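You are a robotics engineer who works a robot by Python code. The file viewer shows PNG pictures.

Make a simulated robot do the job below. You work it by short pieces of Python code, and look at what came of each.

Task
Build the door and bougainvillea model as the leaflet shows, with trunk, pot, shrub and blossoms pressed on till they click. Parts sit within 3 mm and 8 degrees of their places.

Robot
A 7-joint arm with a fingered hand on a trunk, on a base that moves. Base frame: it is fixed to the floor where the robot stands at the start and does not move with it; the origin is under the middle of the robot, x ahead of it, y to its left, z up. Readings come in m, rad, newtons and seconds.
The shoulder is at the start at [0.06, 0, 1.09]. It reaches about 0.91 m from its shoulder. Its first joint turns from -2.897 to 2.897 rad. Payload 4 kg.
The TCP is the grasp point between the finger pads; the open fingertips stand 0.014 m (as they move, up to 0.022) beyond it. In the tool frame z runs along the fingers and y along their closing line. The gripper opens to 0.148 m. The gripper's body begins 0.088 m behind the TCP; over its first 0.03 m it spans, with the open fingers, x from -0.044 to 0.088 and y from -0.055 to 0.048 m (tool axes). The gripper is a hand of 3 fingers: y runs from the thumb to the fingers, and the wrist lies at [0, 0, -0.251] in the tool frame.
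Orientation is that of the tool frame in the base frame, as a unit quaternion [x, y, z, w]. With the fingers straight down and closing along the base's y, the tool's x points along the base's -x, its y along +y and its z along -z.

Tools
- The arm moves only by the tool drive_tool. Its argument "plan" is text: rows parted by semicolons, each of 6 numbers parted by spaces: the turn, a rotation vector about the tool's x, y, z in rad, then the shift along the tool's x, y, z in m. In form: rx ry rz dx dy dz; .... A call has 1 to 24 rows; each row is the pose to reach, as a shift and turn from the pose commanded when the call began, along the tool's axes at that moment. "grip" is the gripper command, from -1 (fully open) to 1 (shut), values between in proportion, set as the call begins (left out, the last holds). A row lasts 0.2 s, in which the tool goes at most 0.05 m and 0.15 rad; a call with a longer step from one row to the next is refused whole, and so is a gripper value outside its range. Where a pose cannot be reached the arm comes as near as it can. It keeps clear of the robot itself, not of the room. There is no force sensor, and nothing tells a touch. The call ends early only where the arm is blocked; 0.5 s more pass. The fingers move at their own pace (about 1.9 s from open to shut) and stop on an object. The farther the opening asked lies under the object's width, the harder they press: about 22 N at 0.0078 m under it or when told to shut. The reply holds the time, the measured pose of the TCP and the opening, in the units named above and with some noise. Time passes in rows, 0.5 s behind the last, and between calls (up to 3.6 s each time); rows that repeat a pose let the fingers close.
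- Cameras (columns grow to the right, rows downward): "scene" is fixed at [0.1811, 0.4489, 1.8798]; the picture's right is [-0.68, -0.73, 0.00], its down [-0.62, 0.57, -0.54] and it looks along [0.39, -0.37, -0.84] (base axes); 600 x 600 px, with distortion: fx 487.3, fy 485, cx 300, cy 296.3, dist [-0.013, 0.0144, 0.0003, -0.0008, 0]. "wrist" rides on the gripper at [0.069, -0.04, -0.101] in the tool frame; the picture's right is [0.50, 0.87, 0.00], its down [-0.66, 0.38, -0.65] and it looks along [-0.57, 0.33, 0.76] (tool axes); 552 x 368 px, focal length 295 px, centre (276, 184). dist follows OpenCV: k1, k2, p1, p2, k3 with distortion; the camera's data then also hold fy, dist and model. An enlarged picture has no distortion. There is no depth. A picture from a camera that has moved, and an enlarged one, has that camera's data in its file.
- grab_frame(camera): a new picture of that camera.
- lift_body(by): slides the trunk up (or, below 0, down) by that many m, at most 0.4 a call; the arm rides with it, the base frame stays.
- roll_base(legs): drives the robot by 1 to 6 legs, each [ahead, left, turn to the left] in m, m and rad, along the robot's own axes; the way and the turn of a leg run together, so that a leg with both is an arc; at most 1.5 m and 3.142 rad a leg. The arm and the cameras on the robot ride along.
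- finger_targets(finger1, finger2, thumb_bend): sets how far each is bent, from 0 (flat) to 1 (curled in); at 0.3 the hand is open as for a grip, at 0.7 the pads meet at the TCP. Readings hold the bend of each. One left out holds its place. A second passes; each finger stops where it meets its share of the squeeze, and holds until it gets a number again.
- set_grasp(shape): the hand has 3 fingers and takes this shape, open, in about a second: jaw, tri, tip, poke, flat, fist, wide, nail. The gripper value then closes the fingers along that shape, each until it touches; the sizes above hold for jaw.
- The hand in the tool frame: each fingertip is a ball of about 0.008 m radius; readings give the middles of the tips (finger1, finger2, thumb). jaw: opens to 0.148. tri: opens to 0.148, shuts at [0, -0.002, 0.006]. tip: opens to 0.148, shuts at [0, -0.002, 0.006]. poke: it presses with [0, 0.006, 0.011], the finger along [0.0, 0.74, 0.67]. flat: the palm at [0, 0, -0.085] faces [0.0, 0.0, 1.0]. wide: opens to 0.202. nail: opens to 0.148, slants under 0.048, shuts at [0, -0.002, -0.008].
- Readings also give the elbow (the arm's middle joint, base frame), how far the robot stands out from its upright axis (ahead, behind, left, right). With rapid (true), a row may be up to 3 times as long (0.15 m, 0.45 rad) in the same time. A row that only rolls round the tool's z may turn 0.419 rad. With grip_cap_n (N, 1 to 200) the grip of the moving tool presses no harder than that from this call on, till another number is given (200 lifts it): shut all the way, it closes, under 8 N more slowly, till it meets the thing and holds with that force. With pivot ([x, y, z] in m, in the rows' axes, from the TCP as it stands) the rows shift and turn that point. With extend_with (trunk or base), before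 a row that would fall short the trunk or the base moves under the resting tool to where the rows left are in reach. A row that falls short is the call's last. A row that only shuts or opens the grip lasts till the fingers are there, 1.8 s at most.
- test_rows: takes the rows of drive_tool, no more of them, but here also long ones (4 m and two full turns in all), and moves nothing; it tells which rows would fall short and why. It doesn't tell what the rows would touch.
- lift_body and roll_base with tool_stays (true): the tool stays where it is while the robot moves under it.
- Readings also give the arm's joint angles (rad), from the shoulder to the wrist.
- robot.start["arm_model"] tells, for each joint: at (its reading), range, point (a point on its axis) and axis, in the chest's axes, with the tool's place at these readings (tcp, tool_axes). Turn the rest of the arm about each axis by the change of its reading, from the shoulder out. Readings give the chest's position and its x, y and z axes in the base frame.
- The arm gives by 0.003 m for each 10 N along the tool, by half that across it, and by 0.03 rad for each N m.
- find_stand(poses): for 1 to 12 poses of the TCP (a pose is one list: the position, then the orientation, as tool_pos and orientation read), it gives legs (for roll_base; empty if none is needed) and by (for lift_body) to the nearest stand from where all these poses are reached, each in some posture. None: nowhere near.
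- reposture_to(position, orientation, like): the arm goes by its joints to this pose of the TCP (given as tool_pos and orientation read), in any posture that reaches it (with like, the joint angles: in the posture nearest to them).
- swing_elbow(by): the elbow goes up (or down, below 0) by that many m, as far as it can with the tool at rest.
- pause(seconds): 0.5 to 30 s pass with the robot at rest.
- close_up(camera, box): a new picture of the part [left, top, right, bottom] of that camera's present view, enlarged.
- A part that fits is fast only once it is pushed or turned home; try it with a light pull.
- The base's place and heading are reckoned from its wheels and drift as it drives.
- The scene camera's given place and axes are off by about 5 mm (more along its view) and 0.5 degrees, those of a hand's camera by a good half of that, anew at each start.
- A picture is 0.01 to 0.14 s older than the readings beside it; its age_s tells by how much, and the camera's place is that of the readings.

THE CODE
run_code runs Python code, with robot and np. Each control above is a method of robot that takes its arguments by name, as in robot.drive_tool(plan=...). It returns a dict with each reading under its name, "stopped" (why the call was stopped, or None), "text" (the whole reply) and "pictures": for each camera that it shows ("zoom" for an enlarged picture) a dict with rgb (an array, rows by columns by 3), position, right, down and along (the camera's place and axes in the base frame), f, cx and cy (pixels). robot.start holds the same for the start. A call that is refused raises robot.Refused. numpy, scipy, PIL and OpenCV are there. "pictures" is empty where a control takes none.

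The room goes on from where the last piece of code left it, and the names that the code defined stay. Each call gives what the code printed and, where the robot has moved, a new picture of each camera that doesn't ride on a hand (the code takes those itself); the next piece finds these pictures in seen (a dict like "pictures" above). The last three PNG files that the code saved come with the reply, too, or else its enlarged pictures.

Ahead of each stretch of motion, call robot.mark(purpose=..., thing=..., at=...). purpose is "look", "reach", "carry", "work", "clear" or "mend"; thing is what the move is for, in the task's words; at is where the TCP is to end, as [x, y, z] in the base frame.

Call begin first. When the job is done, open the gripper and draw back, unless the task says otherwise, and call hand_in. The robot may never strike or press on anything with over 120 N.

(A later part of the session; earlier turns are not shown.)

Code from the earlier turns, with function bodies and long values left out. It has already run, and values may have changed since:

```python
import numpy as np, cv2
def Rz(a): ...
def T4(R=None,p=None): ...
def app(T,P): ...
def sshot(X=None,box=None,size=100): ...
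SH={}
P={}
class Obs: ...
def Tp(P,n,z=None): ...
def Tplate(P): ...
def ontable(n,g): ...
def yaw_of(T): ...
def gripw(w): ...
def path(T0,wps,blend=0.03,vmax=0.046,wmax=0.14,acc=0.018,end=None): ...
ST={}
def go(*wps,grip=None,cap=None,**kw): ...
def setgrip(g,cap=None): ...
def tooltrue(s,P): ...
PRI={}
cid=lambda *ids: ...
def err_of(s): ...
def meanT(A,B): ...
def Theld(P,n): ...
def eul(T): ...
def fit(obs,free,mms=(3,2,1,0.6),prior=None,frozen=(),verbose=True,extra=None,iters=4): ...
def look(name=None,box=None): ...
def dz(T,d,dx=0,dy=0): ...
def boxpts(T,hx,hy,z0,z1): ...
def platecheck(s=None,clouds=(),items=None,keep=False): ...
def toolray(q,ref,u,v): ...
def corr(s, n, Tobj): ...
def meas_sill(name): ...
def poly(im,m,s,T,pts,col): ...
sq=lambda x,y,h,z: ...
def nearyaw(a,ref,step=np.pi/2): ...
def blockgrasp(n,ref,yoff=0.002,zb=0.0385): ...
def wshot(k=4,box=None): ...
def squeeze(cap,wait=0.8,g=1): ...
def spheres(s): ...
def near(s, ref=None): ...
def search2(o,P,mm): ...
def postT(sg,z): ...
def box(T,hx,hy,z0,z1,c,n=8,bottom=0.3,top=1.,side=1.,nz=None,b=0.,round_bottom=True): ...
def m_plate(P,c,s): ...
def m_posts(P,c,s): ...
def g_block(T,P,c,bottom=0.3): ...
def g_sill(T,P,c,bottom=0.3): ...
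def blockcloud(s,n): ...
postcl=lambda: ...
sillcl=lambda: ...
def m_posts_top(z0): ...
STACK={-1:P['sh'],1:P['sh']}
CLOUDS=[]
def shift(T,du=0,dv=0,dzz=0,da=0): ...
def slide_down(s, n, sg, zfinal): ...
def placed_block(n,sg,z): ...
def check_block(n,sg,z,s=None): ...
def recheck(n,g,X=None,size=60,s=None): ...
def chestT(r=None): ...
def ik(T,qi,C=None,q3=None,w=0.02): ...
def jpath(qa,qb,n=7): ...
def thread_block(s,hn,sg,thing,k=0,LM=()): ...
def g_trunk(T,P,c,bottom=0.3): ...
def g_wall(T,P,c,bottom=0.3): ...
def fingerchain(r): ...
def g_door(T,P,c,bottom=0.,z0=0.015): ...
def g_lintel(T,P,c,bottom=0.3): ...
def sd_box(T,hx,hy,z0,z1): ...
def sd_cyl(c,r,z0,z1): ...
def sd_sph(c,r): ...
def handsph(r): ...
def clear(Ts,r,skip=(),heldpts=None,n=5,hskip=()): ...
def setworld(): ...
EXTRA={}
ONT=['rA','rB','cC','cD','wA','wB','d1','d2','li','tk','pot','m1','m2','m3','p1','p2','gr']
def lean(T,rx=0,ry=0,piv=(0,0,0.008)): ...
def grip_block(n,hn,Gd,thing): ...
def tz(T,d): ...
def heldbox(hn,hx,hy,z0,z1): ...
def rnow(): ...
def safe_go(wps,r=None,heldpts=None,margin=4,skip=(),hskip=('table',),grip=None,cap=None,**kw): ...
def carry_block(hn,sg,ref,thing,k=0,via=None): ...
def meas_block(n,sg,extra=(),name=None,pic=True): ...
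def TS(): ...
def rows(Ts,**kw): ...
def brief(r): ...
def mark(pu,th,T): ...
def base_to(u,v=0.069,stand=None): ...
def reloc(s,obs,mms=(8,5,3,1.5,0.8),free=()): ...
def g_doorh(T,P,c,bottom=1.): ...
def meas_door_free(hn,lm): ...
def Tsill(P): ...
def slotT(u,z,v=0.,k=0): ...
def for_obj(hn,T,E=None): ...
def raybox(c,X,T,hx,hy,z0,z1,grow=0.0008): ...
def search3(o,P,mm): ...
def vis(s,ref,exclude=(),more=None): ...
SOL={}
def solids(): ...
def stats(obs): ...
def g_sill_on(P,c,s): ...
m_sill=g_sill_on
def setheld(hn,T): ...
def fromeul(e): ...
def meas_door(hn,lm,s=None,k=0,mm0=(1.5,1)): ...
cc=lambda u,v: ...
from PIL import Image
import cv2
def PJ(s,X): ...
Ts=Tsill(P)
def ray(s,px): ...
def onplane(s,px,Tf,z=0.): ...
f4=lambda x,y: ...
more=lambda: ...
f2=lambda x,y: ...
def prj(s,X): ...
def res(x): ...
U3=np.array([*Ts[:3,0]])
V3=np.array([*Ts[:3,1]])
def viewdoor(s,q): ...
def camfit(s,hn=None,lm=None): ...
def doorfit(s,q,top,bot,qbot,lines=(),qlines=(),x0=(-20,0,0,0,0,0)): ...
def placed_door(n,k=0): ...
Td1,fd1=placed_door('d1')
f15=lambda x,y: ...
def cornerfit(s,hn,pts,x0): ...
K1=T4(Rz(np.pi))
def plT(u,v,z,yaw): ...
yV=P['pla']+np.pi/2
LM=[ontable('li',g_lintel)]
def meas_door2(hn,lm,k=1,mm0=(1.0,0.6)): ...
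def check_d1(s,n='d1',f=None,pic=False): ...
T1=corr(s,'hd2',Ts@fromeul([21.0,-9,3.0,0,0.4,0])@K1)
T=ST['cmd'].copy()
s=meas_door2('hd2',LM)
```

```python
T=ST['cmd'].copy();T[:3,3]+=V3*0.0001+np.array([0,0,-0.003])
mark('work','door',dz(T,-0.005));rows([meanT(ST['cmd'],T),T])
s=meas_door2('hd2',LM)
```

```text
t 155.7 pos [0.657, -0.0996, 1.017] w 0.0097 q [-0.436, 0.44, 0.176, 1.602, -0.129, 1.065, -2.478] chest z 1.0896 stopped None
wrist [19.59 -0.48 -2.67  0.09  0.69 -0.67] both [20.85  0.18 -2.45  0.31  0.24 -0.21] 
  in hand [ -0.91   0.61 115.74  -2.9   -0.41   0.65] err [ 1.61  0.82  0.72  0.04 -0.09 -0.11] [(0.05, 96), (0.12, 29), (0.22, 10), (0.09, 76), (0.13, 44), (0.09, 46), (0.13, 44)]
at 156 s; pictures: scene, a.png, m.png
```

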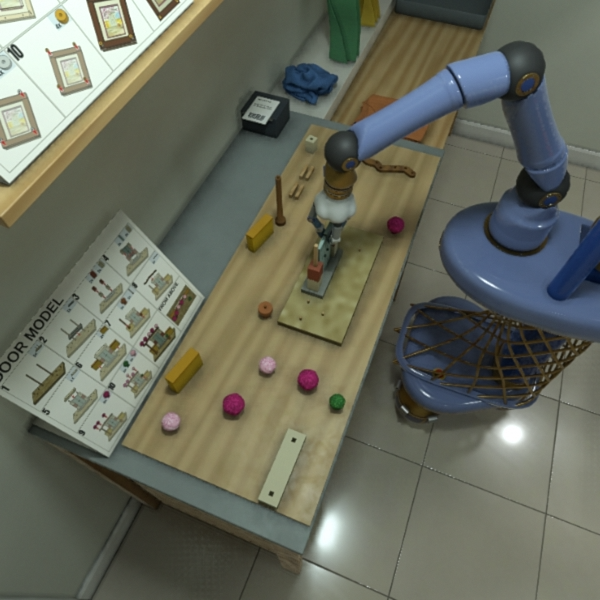

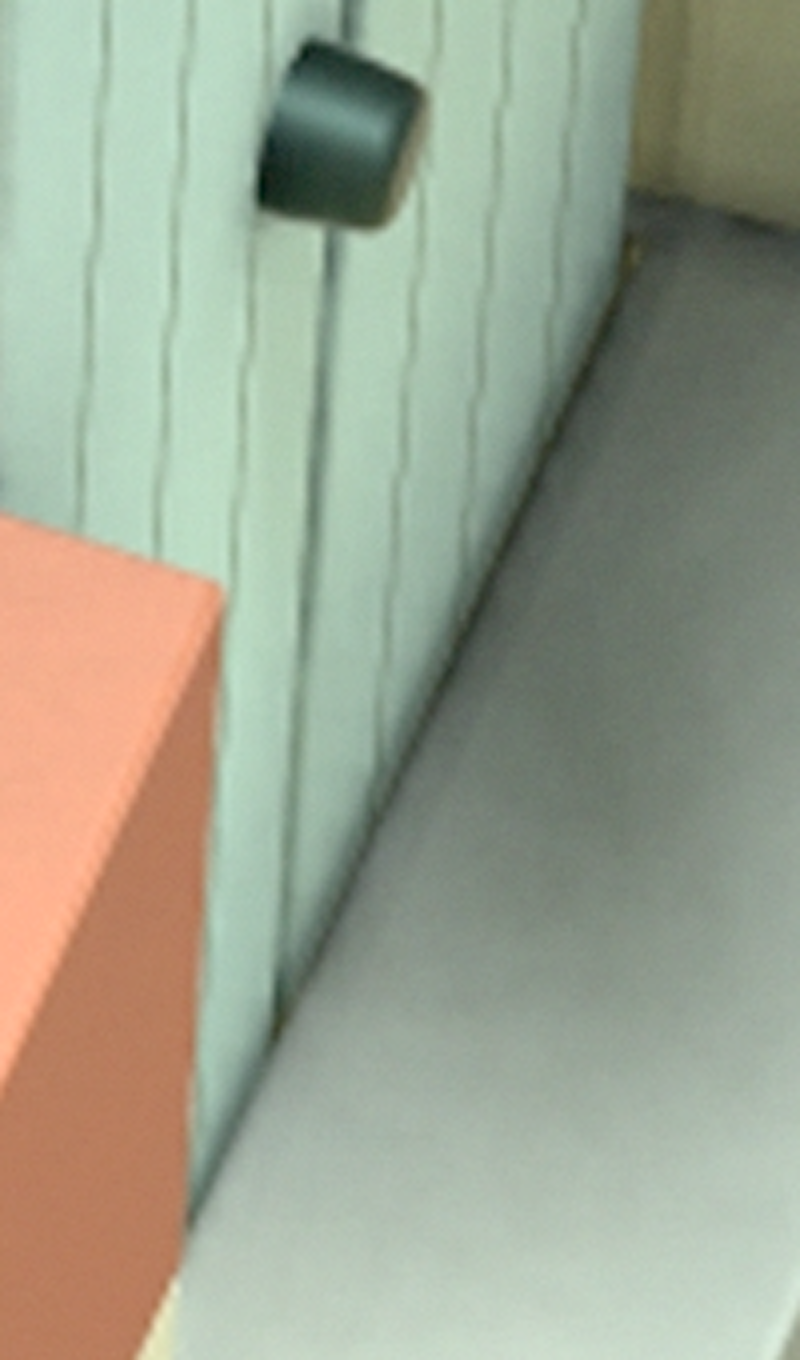

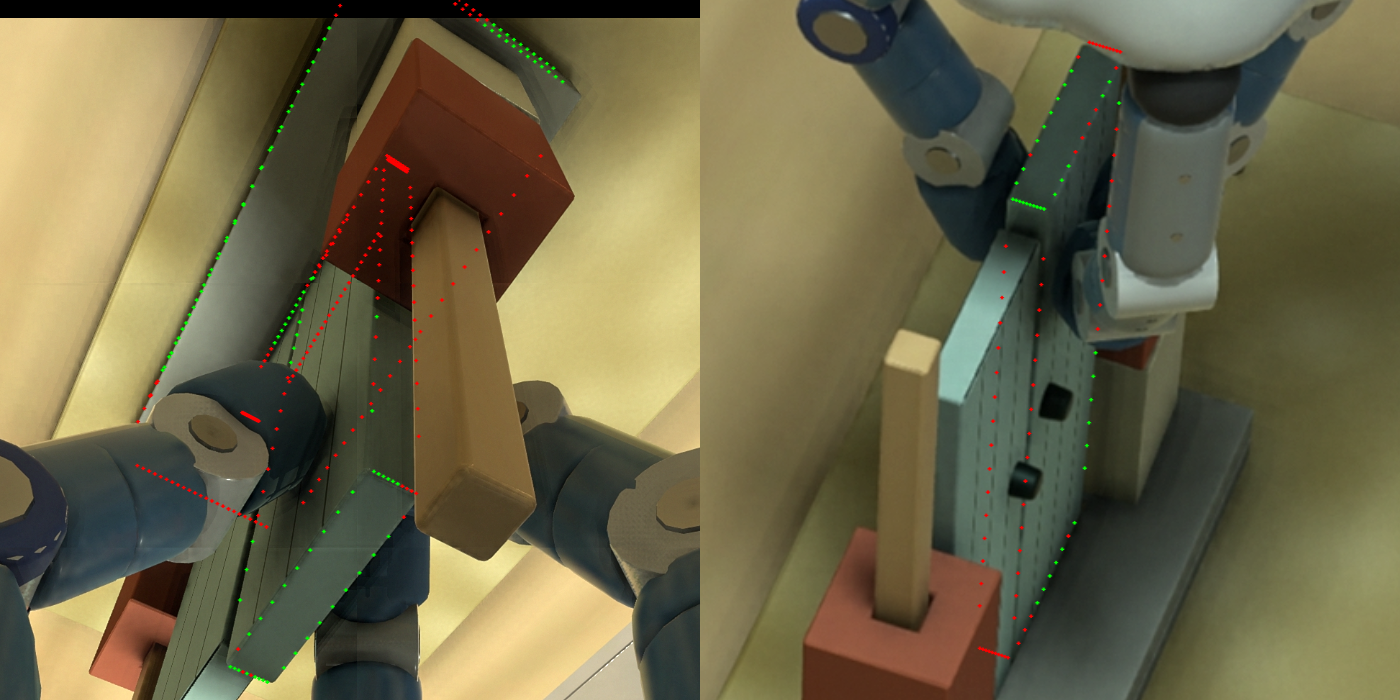

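```python
T=ST['cmd'].copy();T[:3,3]+=np.array([0,0,-0.0057])
rows([meanT(ST['cmd'],T),T])
s=look();more=lambda:{'held':(tooltrue(s,P)@Theld(P,'hd2'),P['dhx'],P['dhy'],0,P['dh'])}
ol=[Obs(vis(s,s,('postL','postR'),more),m_posts_top((STACK[-1],STACK[1]))),Obs(vis(s,s,('plate',),more),m_plate),Obs(vis(s,s,('sill',),more),m_sill)]+[Obs(vis(s,s,(),more),f) for f in LM]
fit(ol,cid(s['id']),mms=(3,1.5,0.8),prior=PRI,verbose=False)
off=eul(np.linalg.inv(Ts)@tooltrue(s,P)@Theld(P,'hd2')@K1);print(off,eul(err_of(s)))
Tt=tooltrue(s,P)
for r_ in (0.018,0.022,0.026): print(clear([Tt,dz(Tt,0.06)],r_,n=4))
if off[2]<-7.3:
    mark('clear','door',ST['cmd']);setgrip(gripw(0.028))
s=look();q=sshot(slotT(0.0,0.06)[:3,3],size=80)
Image.fromarray(s['rgb']).resize((1104,736)).save('c.png');Image.fromarray(q['rgb']).save('b.png')
```

```text
t 156.4 pos [0.657, -0.1, 1.0103] w 0.0097 q [-0.438, 0.447, 0.176, 1.609, -0.133, 1.052, -2.477] chest z 1.0896 stopped None
[20.56  0.17 -7.64  0.28  0.21 -0.21] [ 1.26  0.74  0.2   0.01 -0.06 -0.11]
[(1.4, 'door1', 'f2d', np.float64(0.0)), (4.0, 'stackR', 'f1d', np.float64(0.0)), (6.1, 'postR', 'f1d', np.float64(0.0)), (29.5, 'postL', 'f2p', np.float64(0.0))]
[(2.5, 'door1', 'f2d', np.float64(0.0)), (3.8, 'stackR', 'f1d', np.float64(0.0)), (6.4, 'postR', 'f1d', np.float64(0.0)), (28.8, 'postL', 'f2p', np.float64(0.0))]
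[(4.3, 'stackR', 'f1d', np.float64(0.0)), (4.5, 'door1', 'f2d', np.float64(0.0)), (6.6, 'postR', 'f1d', np.float64(0.0)), (28.4, 'postL', 'f2p', np.float64(0.0))]
t 157.6 pos [0.657, -0.1, 1.0104] w 0.0276 q [-0.436, 0.445, 0.176, 1.609, -0.133, 1.052, -2.477] chest z 1.0896 stopped None
[[0.0166, 0.0104, 0.005], [-0.018, 0.011, 0.0044], [-0.0005, -0.0221, 0.0057]] [0.64, 0.63, 0.63]
at 158 s; pictures: scene, c.png, b.png
```

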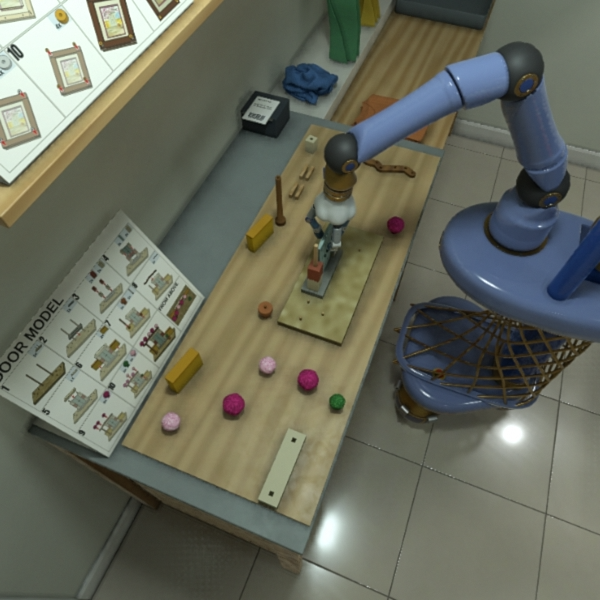

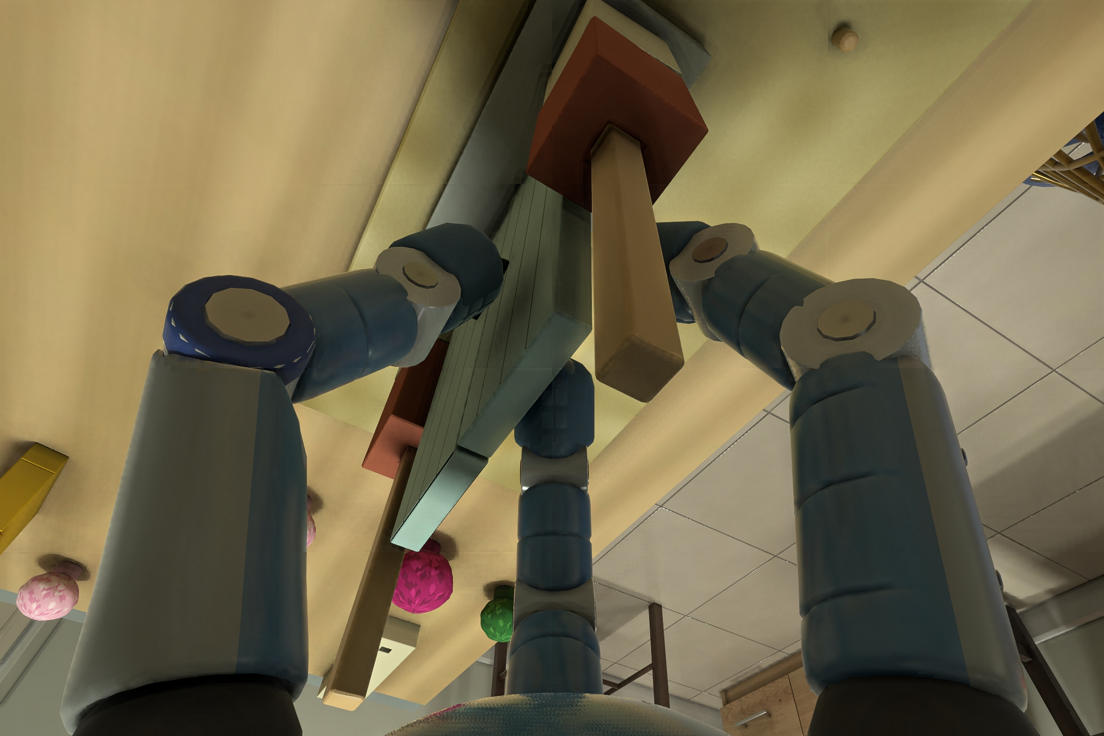

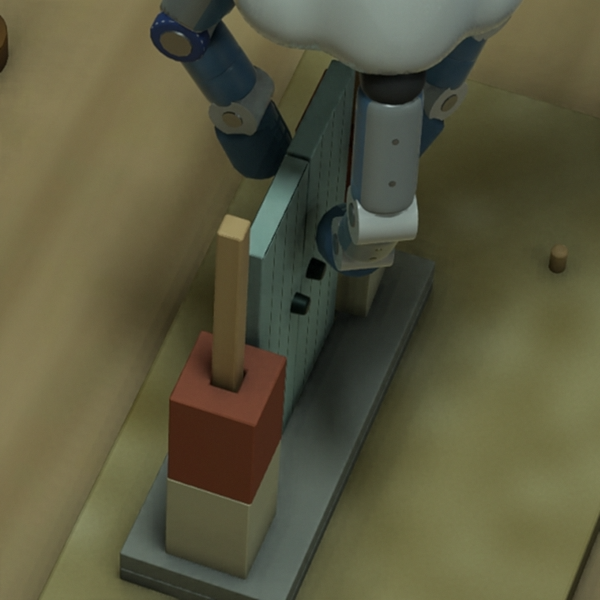

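```python
P.update(d2pu=0.0204,d2pv=0.0,d2pa=0.,d2pz=-0.0004)
Td2,fd2=placed_door('d2',1)
SOL['door2']=lambda:(Td2(P),P['dhx'],P['dhy'],0,P['dh'])
EXTRA['door1']=sd_box(Td1(P),0.020,0.004,0,P['dh']);EXTRA['door2']=sd_box(Td2(P),0.020,0.004,0,P['dh']);setworld()
print(CLOUDS and len(CLOUDS))
CLOUDS[:]=[boxpts(Td1(P),0.02,0.004,0.008,P['dh']),boxpts(Td2(P),0.02,0.004,0.008,P['dh'])]
Gd=blockgrasp('cC',yV+np.pi/2);print(yaw_of(Gd)-yV,P['cCa'])
E0=np.eye(4);pre=dz(Gd,0.045)
a=ST['cmd'].copy();a1=shift(a,-0.001,-0.002,0.012);up=shift(a,-0.001,-0.002,0.085);mid=meanT(up,pre);mid[2,3]=1.085
Tsx=path(a,[a1,up,mid,dz(pre,0.03),pre],blend=0.04,acc=0.012);print(len(Tsx),clear([a]+Tsx,rnow(),n=4),clear([a]+Tsx,0.038,n=4),clear([pre,Gd],0.038,n=4))
```

```text
[]
1.7079925747823623 3.718313135668901
17 [(0.6, 'door2', 'f1d', np.float64(0.0)), (1.5, 'door1', 'f2d', np.float64(0.0)), (4.2, 'stackR', 'f1d', np.float64(0.0)), (6.1, 'postR', 'f1d', np.float64(0.0))] [(7.0, 'stackR', 'f1d', np.float64(0.0)), (10.1, 'door1', 'f2d', np.float64(0.0)), (10.4, 'postR', 'f1d', np.float64(0.0)), (14.2, 'door2', 'f1d', np.float64(0.0))] [(7.3, 'branch', 'thd', np.float64(1.0)), (10.5, 'cC', 'f1d', np.float64(0.73)), (20.0, 'table', 'f1d', np.float64(1.0)), (29.5, 'd2stand', 'f2d', np.float64(1.0))]
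at 158 s; pictures: none, as the robot has not moved
```

```python
q=SH['sbranch2'];Image.fromarray(cv2.resize(np.clip((q['rgb']/170.)**0.7*255,0,255).astype(np.uint8),None,fx=2,fy=2,interpolation=cv2.INTER_CUBIC)).save('a.png')
w=SH['wbranch1'];Image.fromarray(cv2.resize(np.clip((w['rgb'][40:660,0:760]/170.)**0.6*255,0,255).astype(np.uint8),None,fx=1.5,fy=1.5,interpolation=cv2.INTER_CUBIC)).save('b.png')
Image.open('L.png').save('c.png')
```

```text
at 158 s; pictures: a.png, b.png, c.png
```

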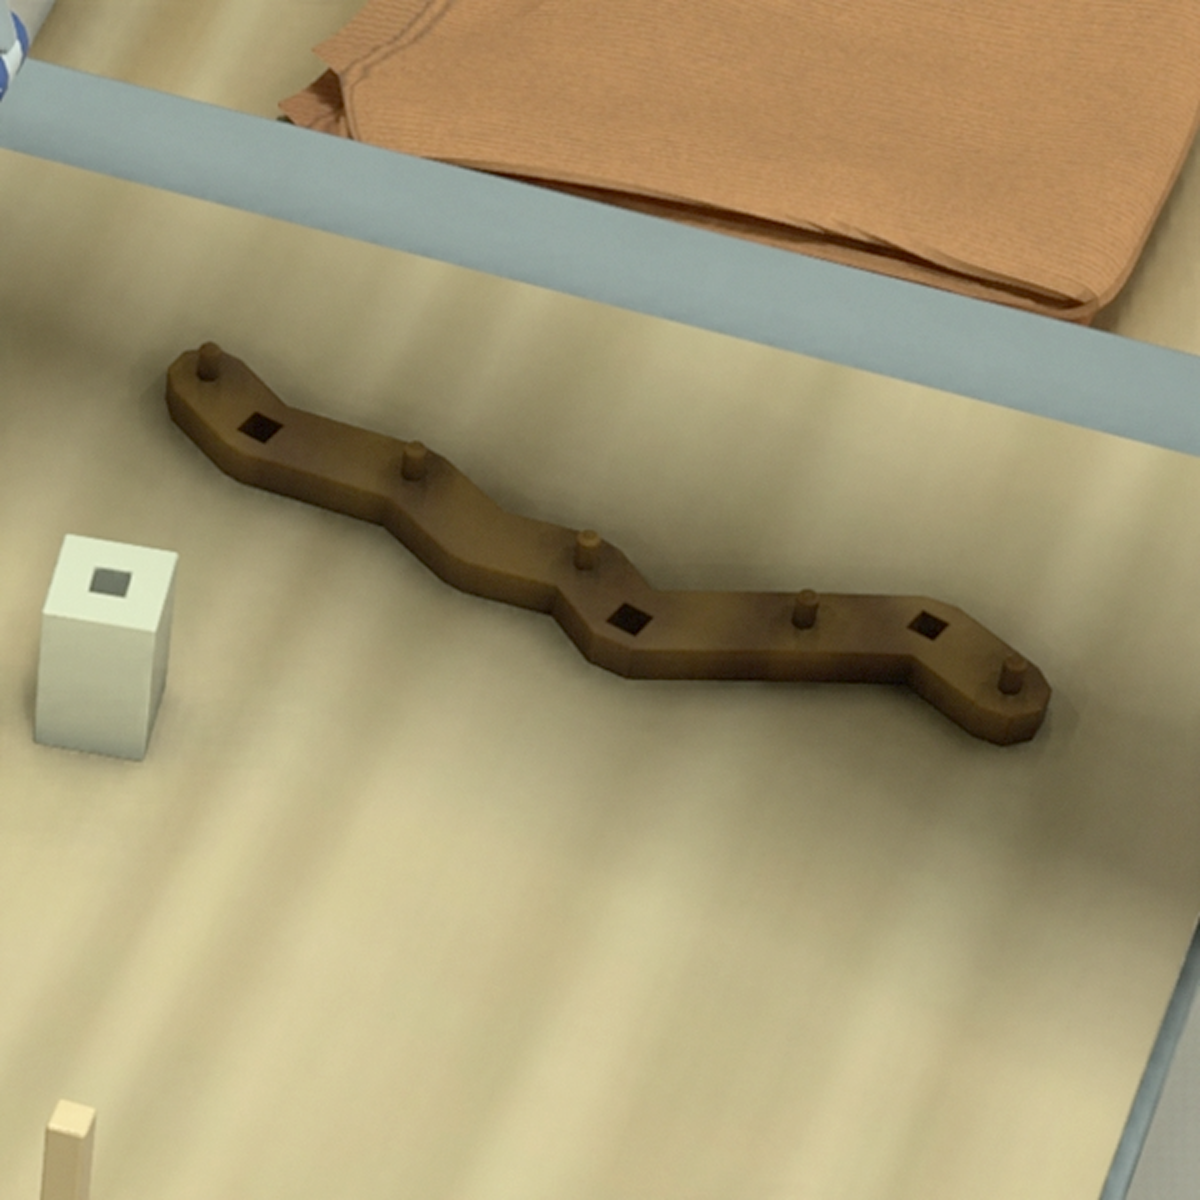

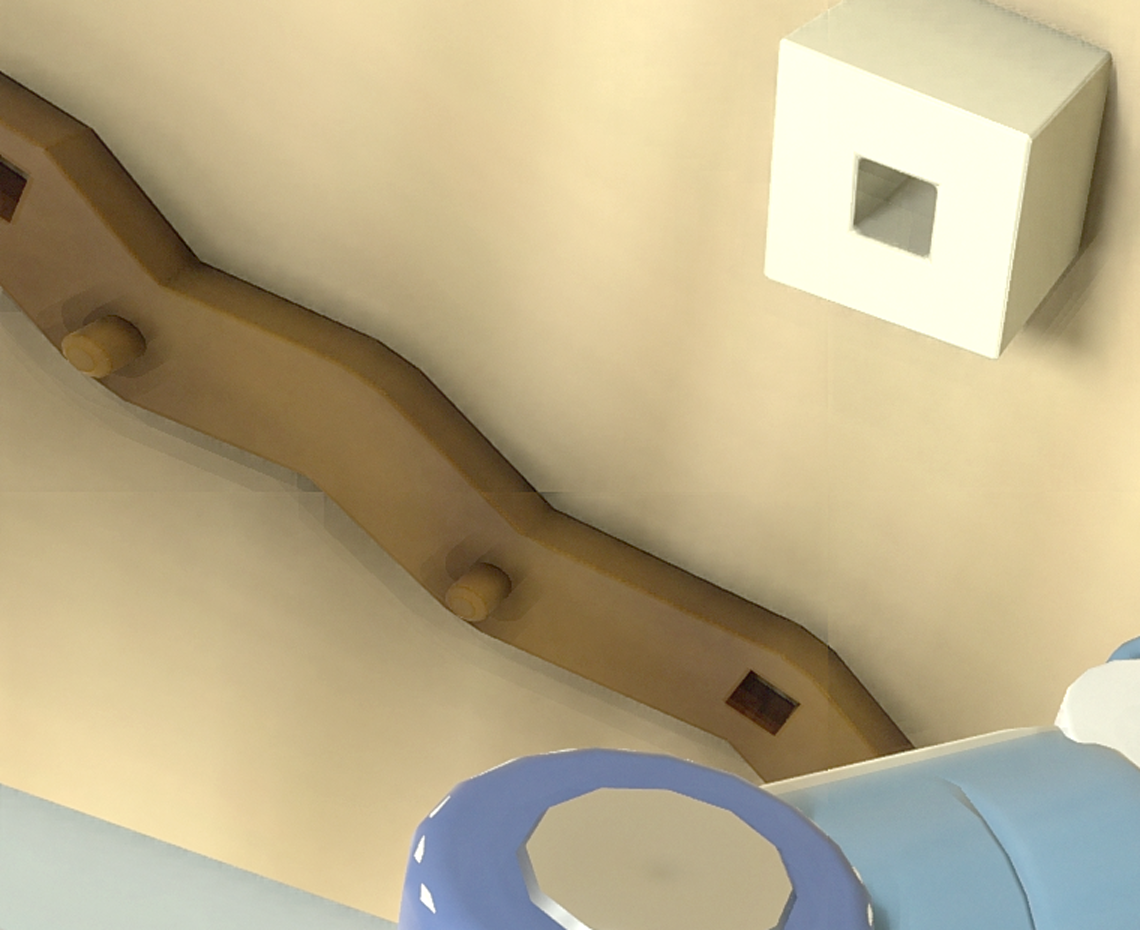

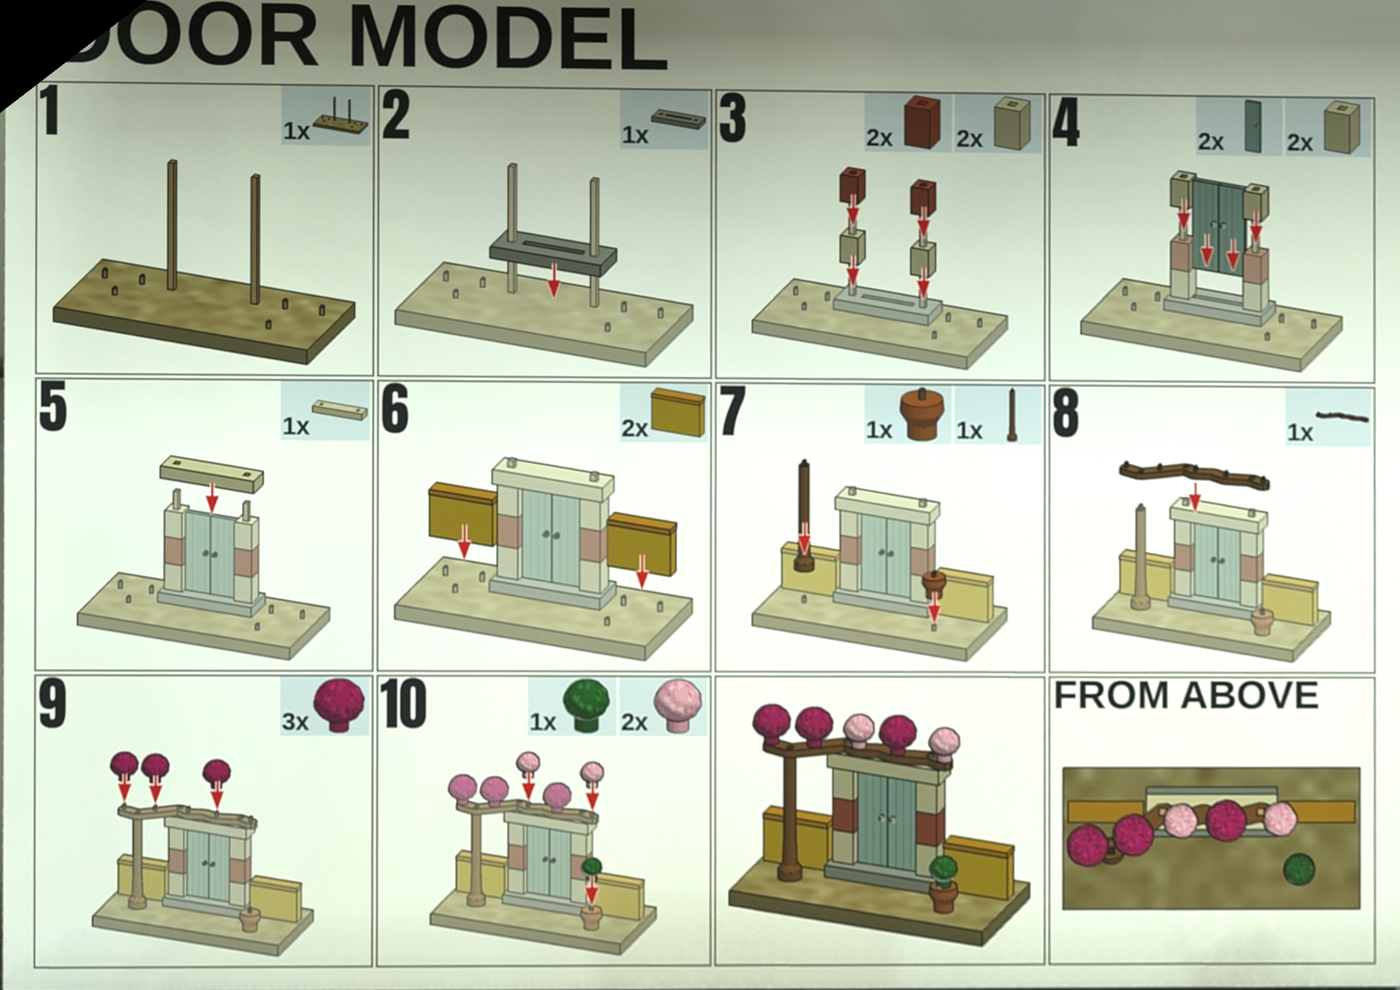

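```python
qb=SH['sbranch2'];wb=SH['wbranch1'];I4=np.eye(4)
fq=lambda x,y:((x+0.5)/2-0.5,(y+0.5)/2-0.5);fw=lambda x,y:((x+0.5)/1.5-0.5,(y+0.5)/1.5-0.5+40)
def tri2(a,pa,b,pb):
    o1,d1=ray(a,pa);o2,d2=ray(b,pb);t=np.linalg.lstsq(np.stack([d1,-d2],1),o2-o1,rcond=None)[0];A=o1+t[0]*d1;B=o2+t[1]*d2;return (A+B)/2,np.linalg.norm(A-B)
for n,a,b in (('hR',(261,427),(762,703)),('p4top',(414,448),(467,604)),('p3top',(588,538),(84,357)),('notch_top',(389,497),(522,532)),('notch_bot',(383,525),(553,507)),('notch2_top',(557,586),(163,288)),('notch2_bot',(552,614),(200,262))):
    X,e=tri2(qb,fq(*a),wb,fw(*b));print(n,np.round(X,4),round(X[2]-P['zt'],4),round(e*1000,2))
zb=P['zt']+0.012
Hs={n:onplane(qb,fq(*p),I4,zb) for n,p in dict(hR=(261,427),hL=(629,619),hT=(928,625)).items()}
ex=(Hs['hR']-Hs['hL']);print(np.linalg.norm(ex));ang=np.arctan2(ex[1],ex[0]);Tb=T4(Rz(ang),[*((Hs['hR']+Hs['hL'])/2)[:2],P['zt']]);print(ang,Tb[:3,3])
for n,p in dict(hT=(928,625)).items(): print(n,np.round(onplane(qb,fq(*p),Tb,0.012)*1000,1))
for n,p in dict(p5=(209,349),p4=(414,448),p3=(588,538),p2=(806,597),p1=(1012,662)).items(): print(n,np.round(onplane(qb,fq(*p),Tb,0.021)*1000,1))
outl=[(167,372),(172,390),(215,437),(240,455),(389,497),(447,552),(470,565),(557,586),(592,632),(628,651),(912,654),(972,705),(1003,716),(1035,712),(1052,690),(1042,672),(962,610),(930,596),(656,589),(625,553),(595,533),(503,512),(448,458),(425,444),(281,404),(245,365),(218,350),(185,351)]
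BO=np.array([onplane(qb,fq(*p),Tb,0.012)[:2] for p in outl]);print(np.round(BO*1000,0).tolist())
```

```text
hR [ 0.9224 -0.4551  0.875 ] 0.0103 0.11
p4top [ 0.8846 -0.4701  0.8835] 0.0188 0.11
p3top [ 0.8332 -0.4783  0.8831] 0.0184 0.46
notch_top [ 0.8827 -0.46    0.8748] 0.0101 0.31
notch_bot [ 0.883  -0.4595  0.8658] 0.0011 0.28
notch2_top [ 0.833  -0.4682  0.8738] 0.0091 0.02
notch2_bot [ 0.8325 -0.4674  0.8654] 0.0007 0.17
0.11129476603993849
0.14625360427304895 [ 0.8661 -0.4618  0.8647]
hT [-114.5  -44.1   12. ]
p5 [77.3 -6.5 21. ]
p4 [15.8 -8.6 21. ]
p3 [-36.3  -8.6  21. ]
p2 [-89.8 -24.5  21. ]
p1 [-141.2  -36.6   21. ]
[[86.0, -2.0], [81.0, 3.0], [63.0, 10.0], [54.0, 12.0], [16.0, 1.0], [-7.0, 8.0], [-14.0, 9.0], [-35.0, 1.0], [-51.0, 9.0], [-62.0, 10.0], [-117.0, -33.0], [-138.0, -27.0], [-146.0, -29.0], [-151.0, -35.0], [-150.0, -44.0], [-145.0, -47.0], [-118.0, -54.0], [-109.0, -53.0], [-55.0, -13.0], [-42.0, -19.0], [-32.0, -20.0], [-10.0, -12.0], [12.0, -20.0], [20.0, -21.0], [57.0, -10.0], [72.0, -16.0], [81.0, -17.0], [87.0, -11.0]]
at 158 s; pictures: none, as the robot has not moved
```

```python
zb=P['zt']+0.010
Hs={n:onplane(qb,fq(*p),I4,zb) for n,p in dict(hR=(261,427),hL=(629,619),hT=(928,625)).items()}
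ex=(Hs['hR']-Hs['hL']);P['bra']=np.arctan2(ex[1],ex[0]);P['brx'],P['bry']=((Hs['hR']+Hs['hL'])/2)[:2];Tb=Tp(P,'br');print(np.linalg.norm(ex),Tb[:3,3],P['bra'])
BO=np.array([onplane(qb,fq(*p),Tb,0.010)[:2] for p in outl])
BP={n:onplane(qb,fq(*p),Tb,0.0185)[:2] for n,p in dict(p5=(209,349),p4=(414,448),p3=(588,538),p2=(806,597),p1=(1012,662)).items()};print({k:np.round(v*1000,1) for k,v in BP.items()})
BC=np.array([(78,-6.5),(56,0),(16,-9),(-10,-1),(-36,-9),(-56,0),(-115,-44),(-141,-37)])/1000.
def sd_branch(T,h=0.010):
    Ti=np.linalg.inv(T)
    def f(X):
        Y=app(Ti,X);d=np.full(Y.shape[:-1],9.)
        for a,b in zip(BC[:-1],BC[1:]):
            t=np.clip(((Y[...,:2]-a)@(b-a))/((b-a)@(b-a)),0,1);d=np.minimum(d,np.linalg.norm(Y[...,:2]-a-t[...,None]*(b-a),axis=-1)-0.011)
        dzz=np.maximum(Y[...,2]-h,-Y[...,2]);o=np.hypot(np.maximum(d,0),np.maximum(dzz,0))+np.minimum(np.maximum(d,dzz),0)
        for p in BP.values():
            e=np.linalg.norm(Y[...,:2]-p,axis=-1)-0.003;ez=np.maximum(Y[...,2]-h-0.009,-Y[...,2]);o=np.minimum(o,np.hypot(np.maximum(e,0),np.maximum(ez,0))+np.minimum(np.maximum(e,ez),0))
        return o
    return f
EXTRA['branch']=sd_branch(Tb);setworld()
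print(clear([pre,Gd],0.038,n=4))
mark('reach','cream block',Gd)
safe_go([a1,up,mid,dz(pre,0.03),pre],grip=gripw(0.06),margin=0.5,blend=0.04,acc=0.012)
s=grip_block('cC','hcC',Gd,'cream block')
```

```text
0.11151653271081642 [ 0.8675 -0.4636  0.8647] 0.1462536042730494
{'p5': array([77.8, -7. ]), 'p4': array([16.1, -9.2]), 'p3': array([-36.1,  -9.2]), 'p2': array([-89.7, -25.1]), 'p1': array([-141.3,  -37.2])}
[(10.5, 'cC', 'f1d', np.float64(0.73)), (20.0, 'table', 'f1d', np.float64(1.0)), (29.5, 'd2stand', 'f2d', np.float64(1.0)), (43.6, 'branch', 'thd', np.float64(1.0))]
clear [(0.6, 'door2', 'f1d', 0.0), (1.5, 'door1', 'f2d', 0.0), (4.2, 'stackR', 'f1d', 0.0), (6.1, 'postR', 'f1d', 0.0)]
t 161.7 pos [0.8888, -0.3676, 0.9497] w 0.0594 q [0.037, 0.627, -0.185, 1.517, 0.129, 1.014, -1.951] chest z 1.0898 stopped None
block in tool [-0.03  2.87 83.72  0.22 -0.29  0.04] err [-0.4  -1.19 -0.21 -0.22  0.29 -0.04] 0.06472496669530646 88
t 162.9 pos [0.8879, -0.3662, 0.9041] w 0.0594 q [0.042, 0.684, -0.168, 1.573, 0.134, 0.888, -1.953] chest z 1.0898 stopped None
t 165.0 pos [0.8879, -0.3665, 0.9043] w 0.0262 q [0.042, 0.682, -0.168, 1.574, 0.134, 0.887, -1.953] chest z 1.0898 stopped None
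165.5 [[0.0207, 0.0113, 0.006], [-0.018, 0.009, 0.006], [-0.0004, -0.0186, 0.0052]] 0.0259
hcC_0=1.23(0.10)  hcC_1=-0.72(0.06)  hcC_2=-1.31(0.13)  hcC_3=8.60(1.96)  hcC_4=-0.09(2.08)  hcC_5=-12.54(2.66)
med|res| mm, n: [(0.04, 71)]
in hand [ 1.25  0.95 37.21  0.49 -0.01 -0.72] upright [ 884.43 -362.07  866.8    -0.67   -0.68   33.7 ]
at 165 s; pictures: scene, m.png
```

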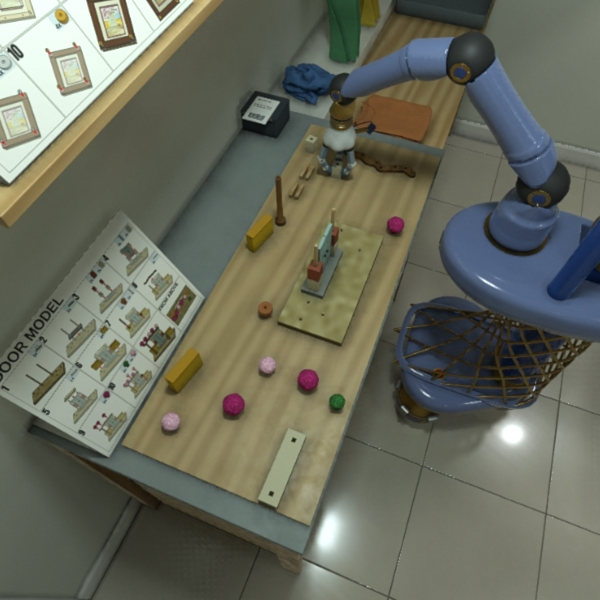

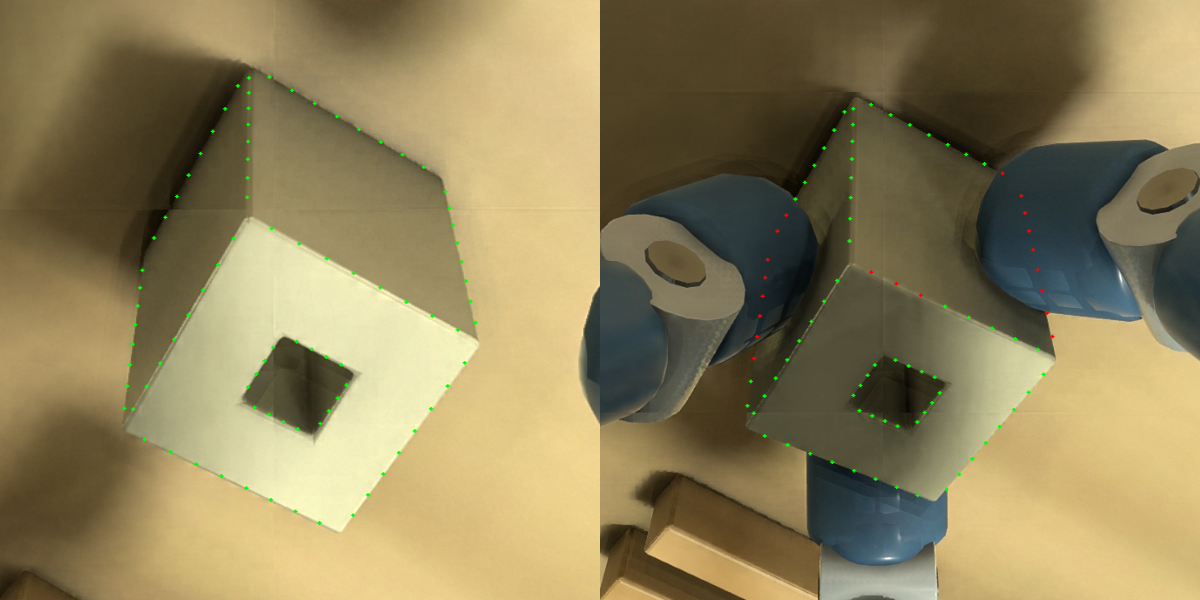

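```python
ONT.remove('cC');setworld()
E0=err_of(SH[list(SH)[-2]]) if False else np.eye(4)
carry_block('hcC',1,fromeul([0,-0.6,0,0,0,0]),'cream block',k=1)
LM=[ontable('tk',g_trunk),ontable('wA',g_wall)]
s=meas_block('hcC',1,LM)
```

```text
clear [(7.0, 'postR', 'held', 1.0), (19.6, 'table', 'f1d', 0.0), (37.9, 'door2', 'held', 1.0), (41.5, 'd2stand', 'f2d', 0.0)]
t 168.6 pos [0.678, -0.1287, 1.1043] w 0.0259 q [-0.55, 0.37, -0.101, 1.422, 0.044, 1.347, -1.1] chest z 1.0896 stopped None
[[0.0197, 0.0107, 0.006], [-0.0185, 0.0102, 0.0058], [0.0001, -0.0185, 0.0051]]
wrist only [-1.   -0.5   6.85] both [-1.   -0.53  6.44 -1.15 -0.74 90.25] 
  in hand [ 1.12  1.57 37.34  1.61  0.3  -0.78] err [ 0.7  -0.18  0.43  0.08 -0.04 -0.19] [(0.18, 31), (0.03, 23), (0.16, 30), (0.07, 63), (0.04, 12), (0.06, 25), (0.07, 71), (0.08, 76)]
at 169 s; pictures: scene, m.png
```

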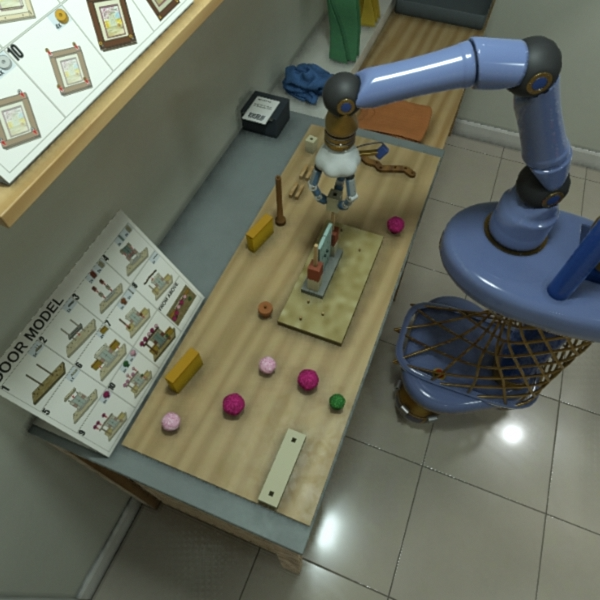

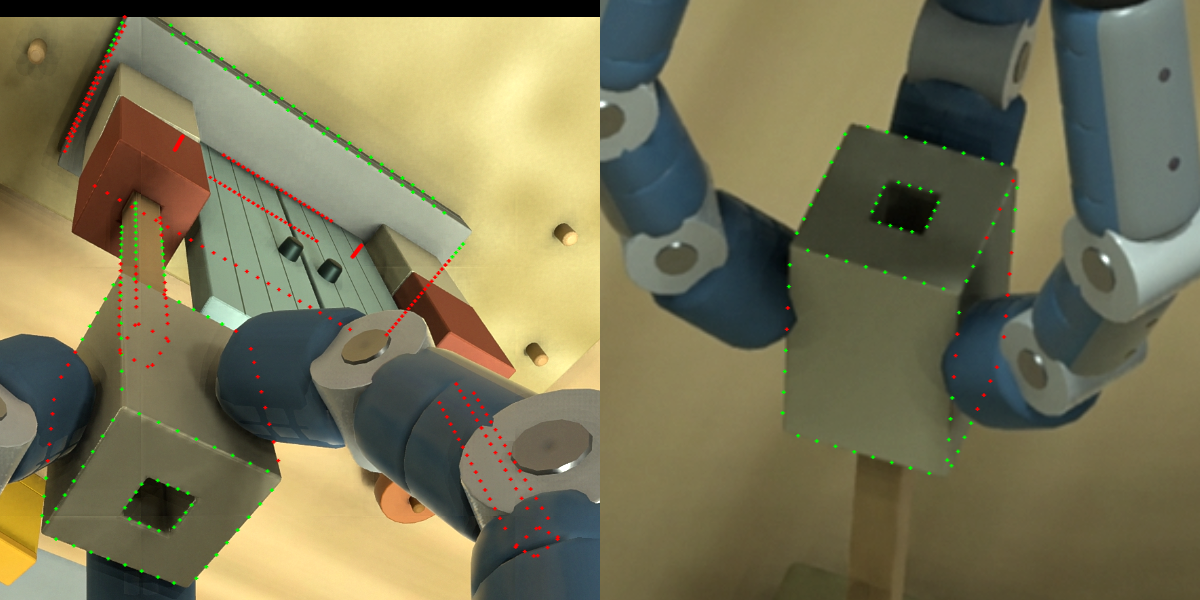

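```python
s=thread_block(s,'hcC',1,'cream block',k=1,LM=LM)
```

```text
t 169.3 pos [0.6808, -0.1319, 1.1019] w 0.0253 q [-0.539, 0.356, -0.101, 1.454, 0.056, 1.314, -1.107] chest z 1.0896 stopped None
wrist only [0.76 0.4  2.91] both [ 0.77  0.39  2.48  0.73  0.39 89.54] 
  in hand [ 1.04  2.01 37.53  0.73  0.24 -0.53] err [ 0.48 -1.26 -0.06  0.25 -0.2   0.02] [(0.3, 31), (0.06, 25), (0.12, 30), (0.06, 63), (0.04, 12), (0.06, 26), (0.06, 71), (0.09, 75)]
t 169.7 pos [0.6783, -0.1317, 1.1004] w 0.0253 q [-0.541, 0.358, -0.099, 1.454, 0.056, 1.314, -1.105] chest z 1.0896 stopped None
wrist only [-0.2  -0.1   2.35] both [-0.23 -0.04  2.47  0.75  0.37 89.46] 
  in hand [ 1.11  1.95 37.33  0.7   0.16 -0.47] err [ 0.45 -0.88  0.15  0.28 -0.15  0.04] [(0.18, 31), (0.05, 23), (0.16, 30), (0.07, 75), (0.09, 12), (0.07, 26), (0.04, 71), (0.1, 76)]
t 170.7 pos [0.6798, -0.1313, 1.0954] w 0.0253 q [-0.539, 0.358, -0.099, 1.471, 0.056, 1.297, -1.107] chest z 1.0896 stopped None
wrist only [ 0.23 -0.26 -2.81] both [ 0.25 -0.26 -3.03  1.21  0.31 89.76] 
  in hand [ 0.97  2.25 37.42  0.45 -0.16 -0.77] err [ 0.85 -1.45  0.28  0.27 -0.16  0.03] [(0.18, 32), (0.06, 20), (0.15, 30), (0.07, 75), (0.08, 12), (0.06, 28), (0.05, 71), (0.09, 77)]
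IN
at 171 s; pictures: scene, m.png
```

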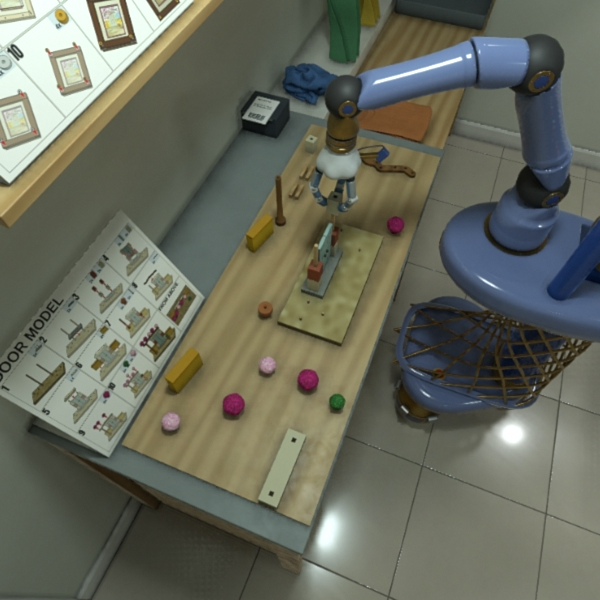

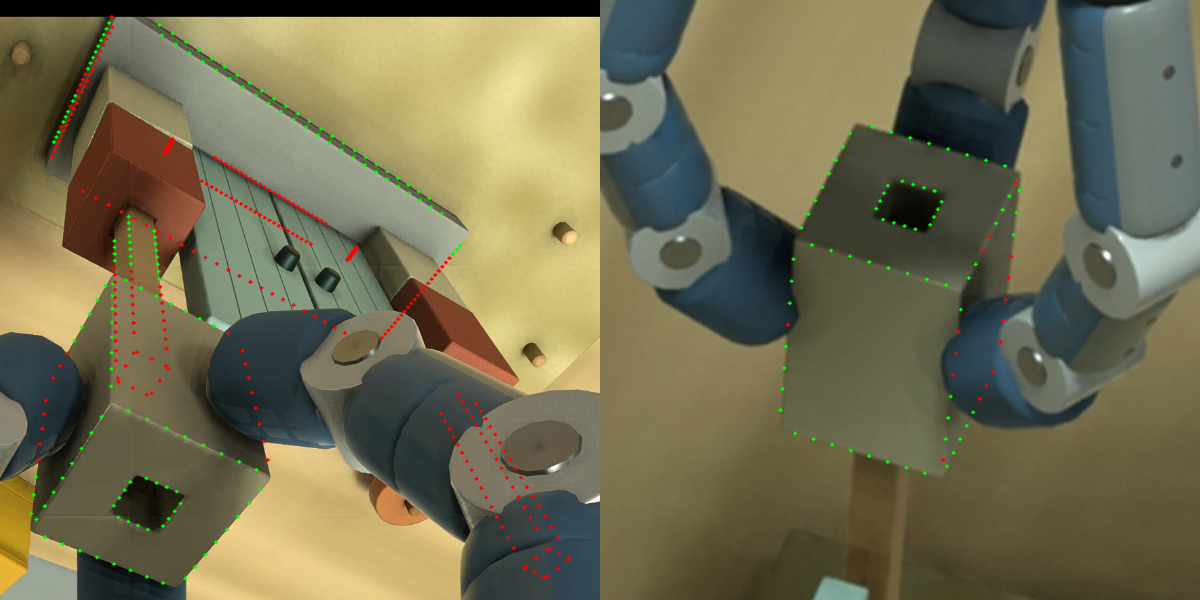

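```python
def slide_down(s,n,sg,zfinal,k=0,thing='cream block'):
    K=T4(Rz(k*np.pi/2));zr=zfinal+0.0008
    z0=(np.linalg.inv(Tplate(P))@tooltrue(s,P)@Theld(P,n))[2,3]
    a=corr(s,n,postT(sg,z0-0.012)@K);e=corr(s,n,postT(sg,zr)@K)
    E=err_of(s);cl=clear([a@E,e@E],rnow(),n=4,skip=('postL' if sg<0 else 'postR',));print(cl,clear([a@E,e@E],0.03,n=4))
    if cl[0][0]<3: raise RuntimeError('close')
    mark('carry',thing,e);go(a,e,vmax=0.025,acc=0.008,end=0.004);return e
e=slide_down(s,'hcC',1,STACK[1],k=1)
s=look();q=sshot(slotT(0.03,0.09)[:3,3],size=80)
Image.fromarray(s['rgb']).resize((1104,736)).save('c.png');Image.fromarray(q['rgb']).save('b.png')
print((np.linalg.inv(Tplate(P))@tooltrue(s,P)@Theld(P,'hcC'))[:3,3])
```

```text
[(6.0, 'door2', 'f1d', np.float64(0.86)), (20.4, 'stackR', 'f1d', np.float64(1.0)), (36.3, 'door1', 'f1m', np.float64(1.0)), (80.5, 'postL', 'f1p', np.float64(1.0))] [(11.5, 'door2', 'f1d', np.float64(0.86)), (14.0, 'postR', 'f1d', np.float64(0.29)), (22.4, 'stackR', 'f1d', np.float64(1.0)), (36.5, 'door1', 'f1d', np.float64(1.0))]
t 172.2 pos [0.6798, -0.1309, 1.0269] w 0.0257 q [-0.536, 0.421, -0.087, 1.59, 0.052, 1.127, -1.11] chest z 1.0896 stopped None
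[ 0.0549 -0.0005  0.1032]
at 172 s; pictures: scene, c.png, b.png
```

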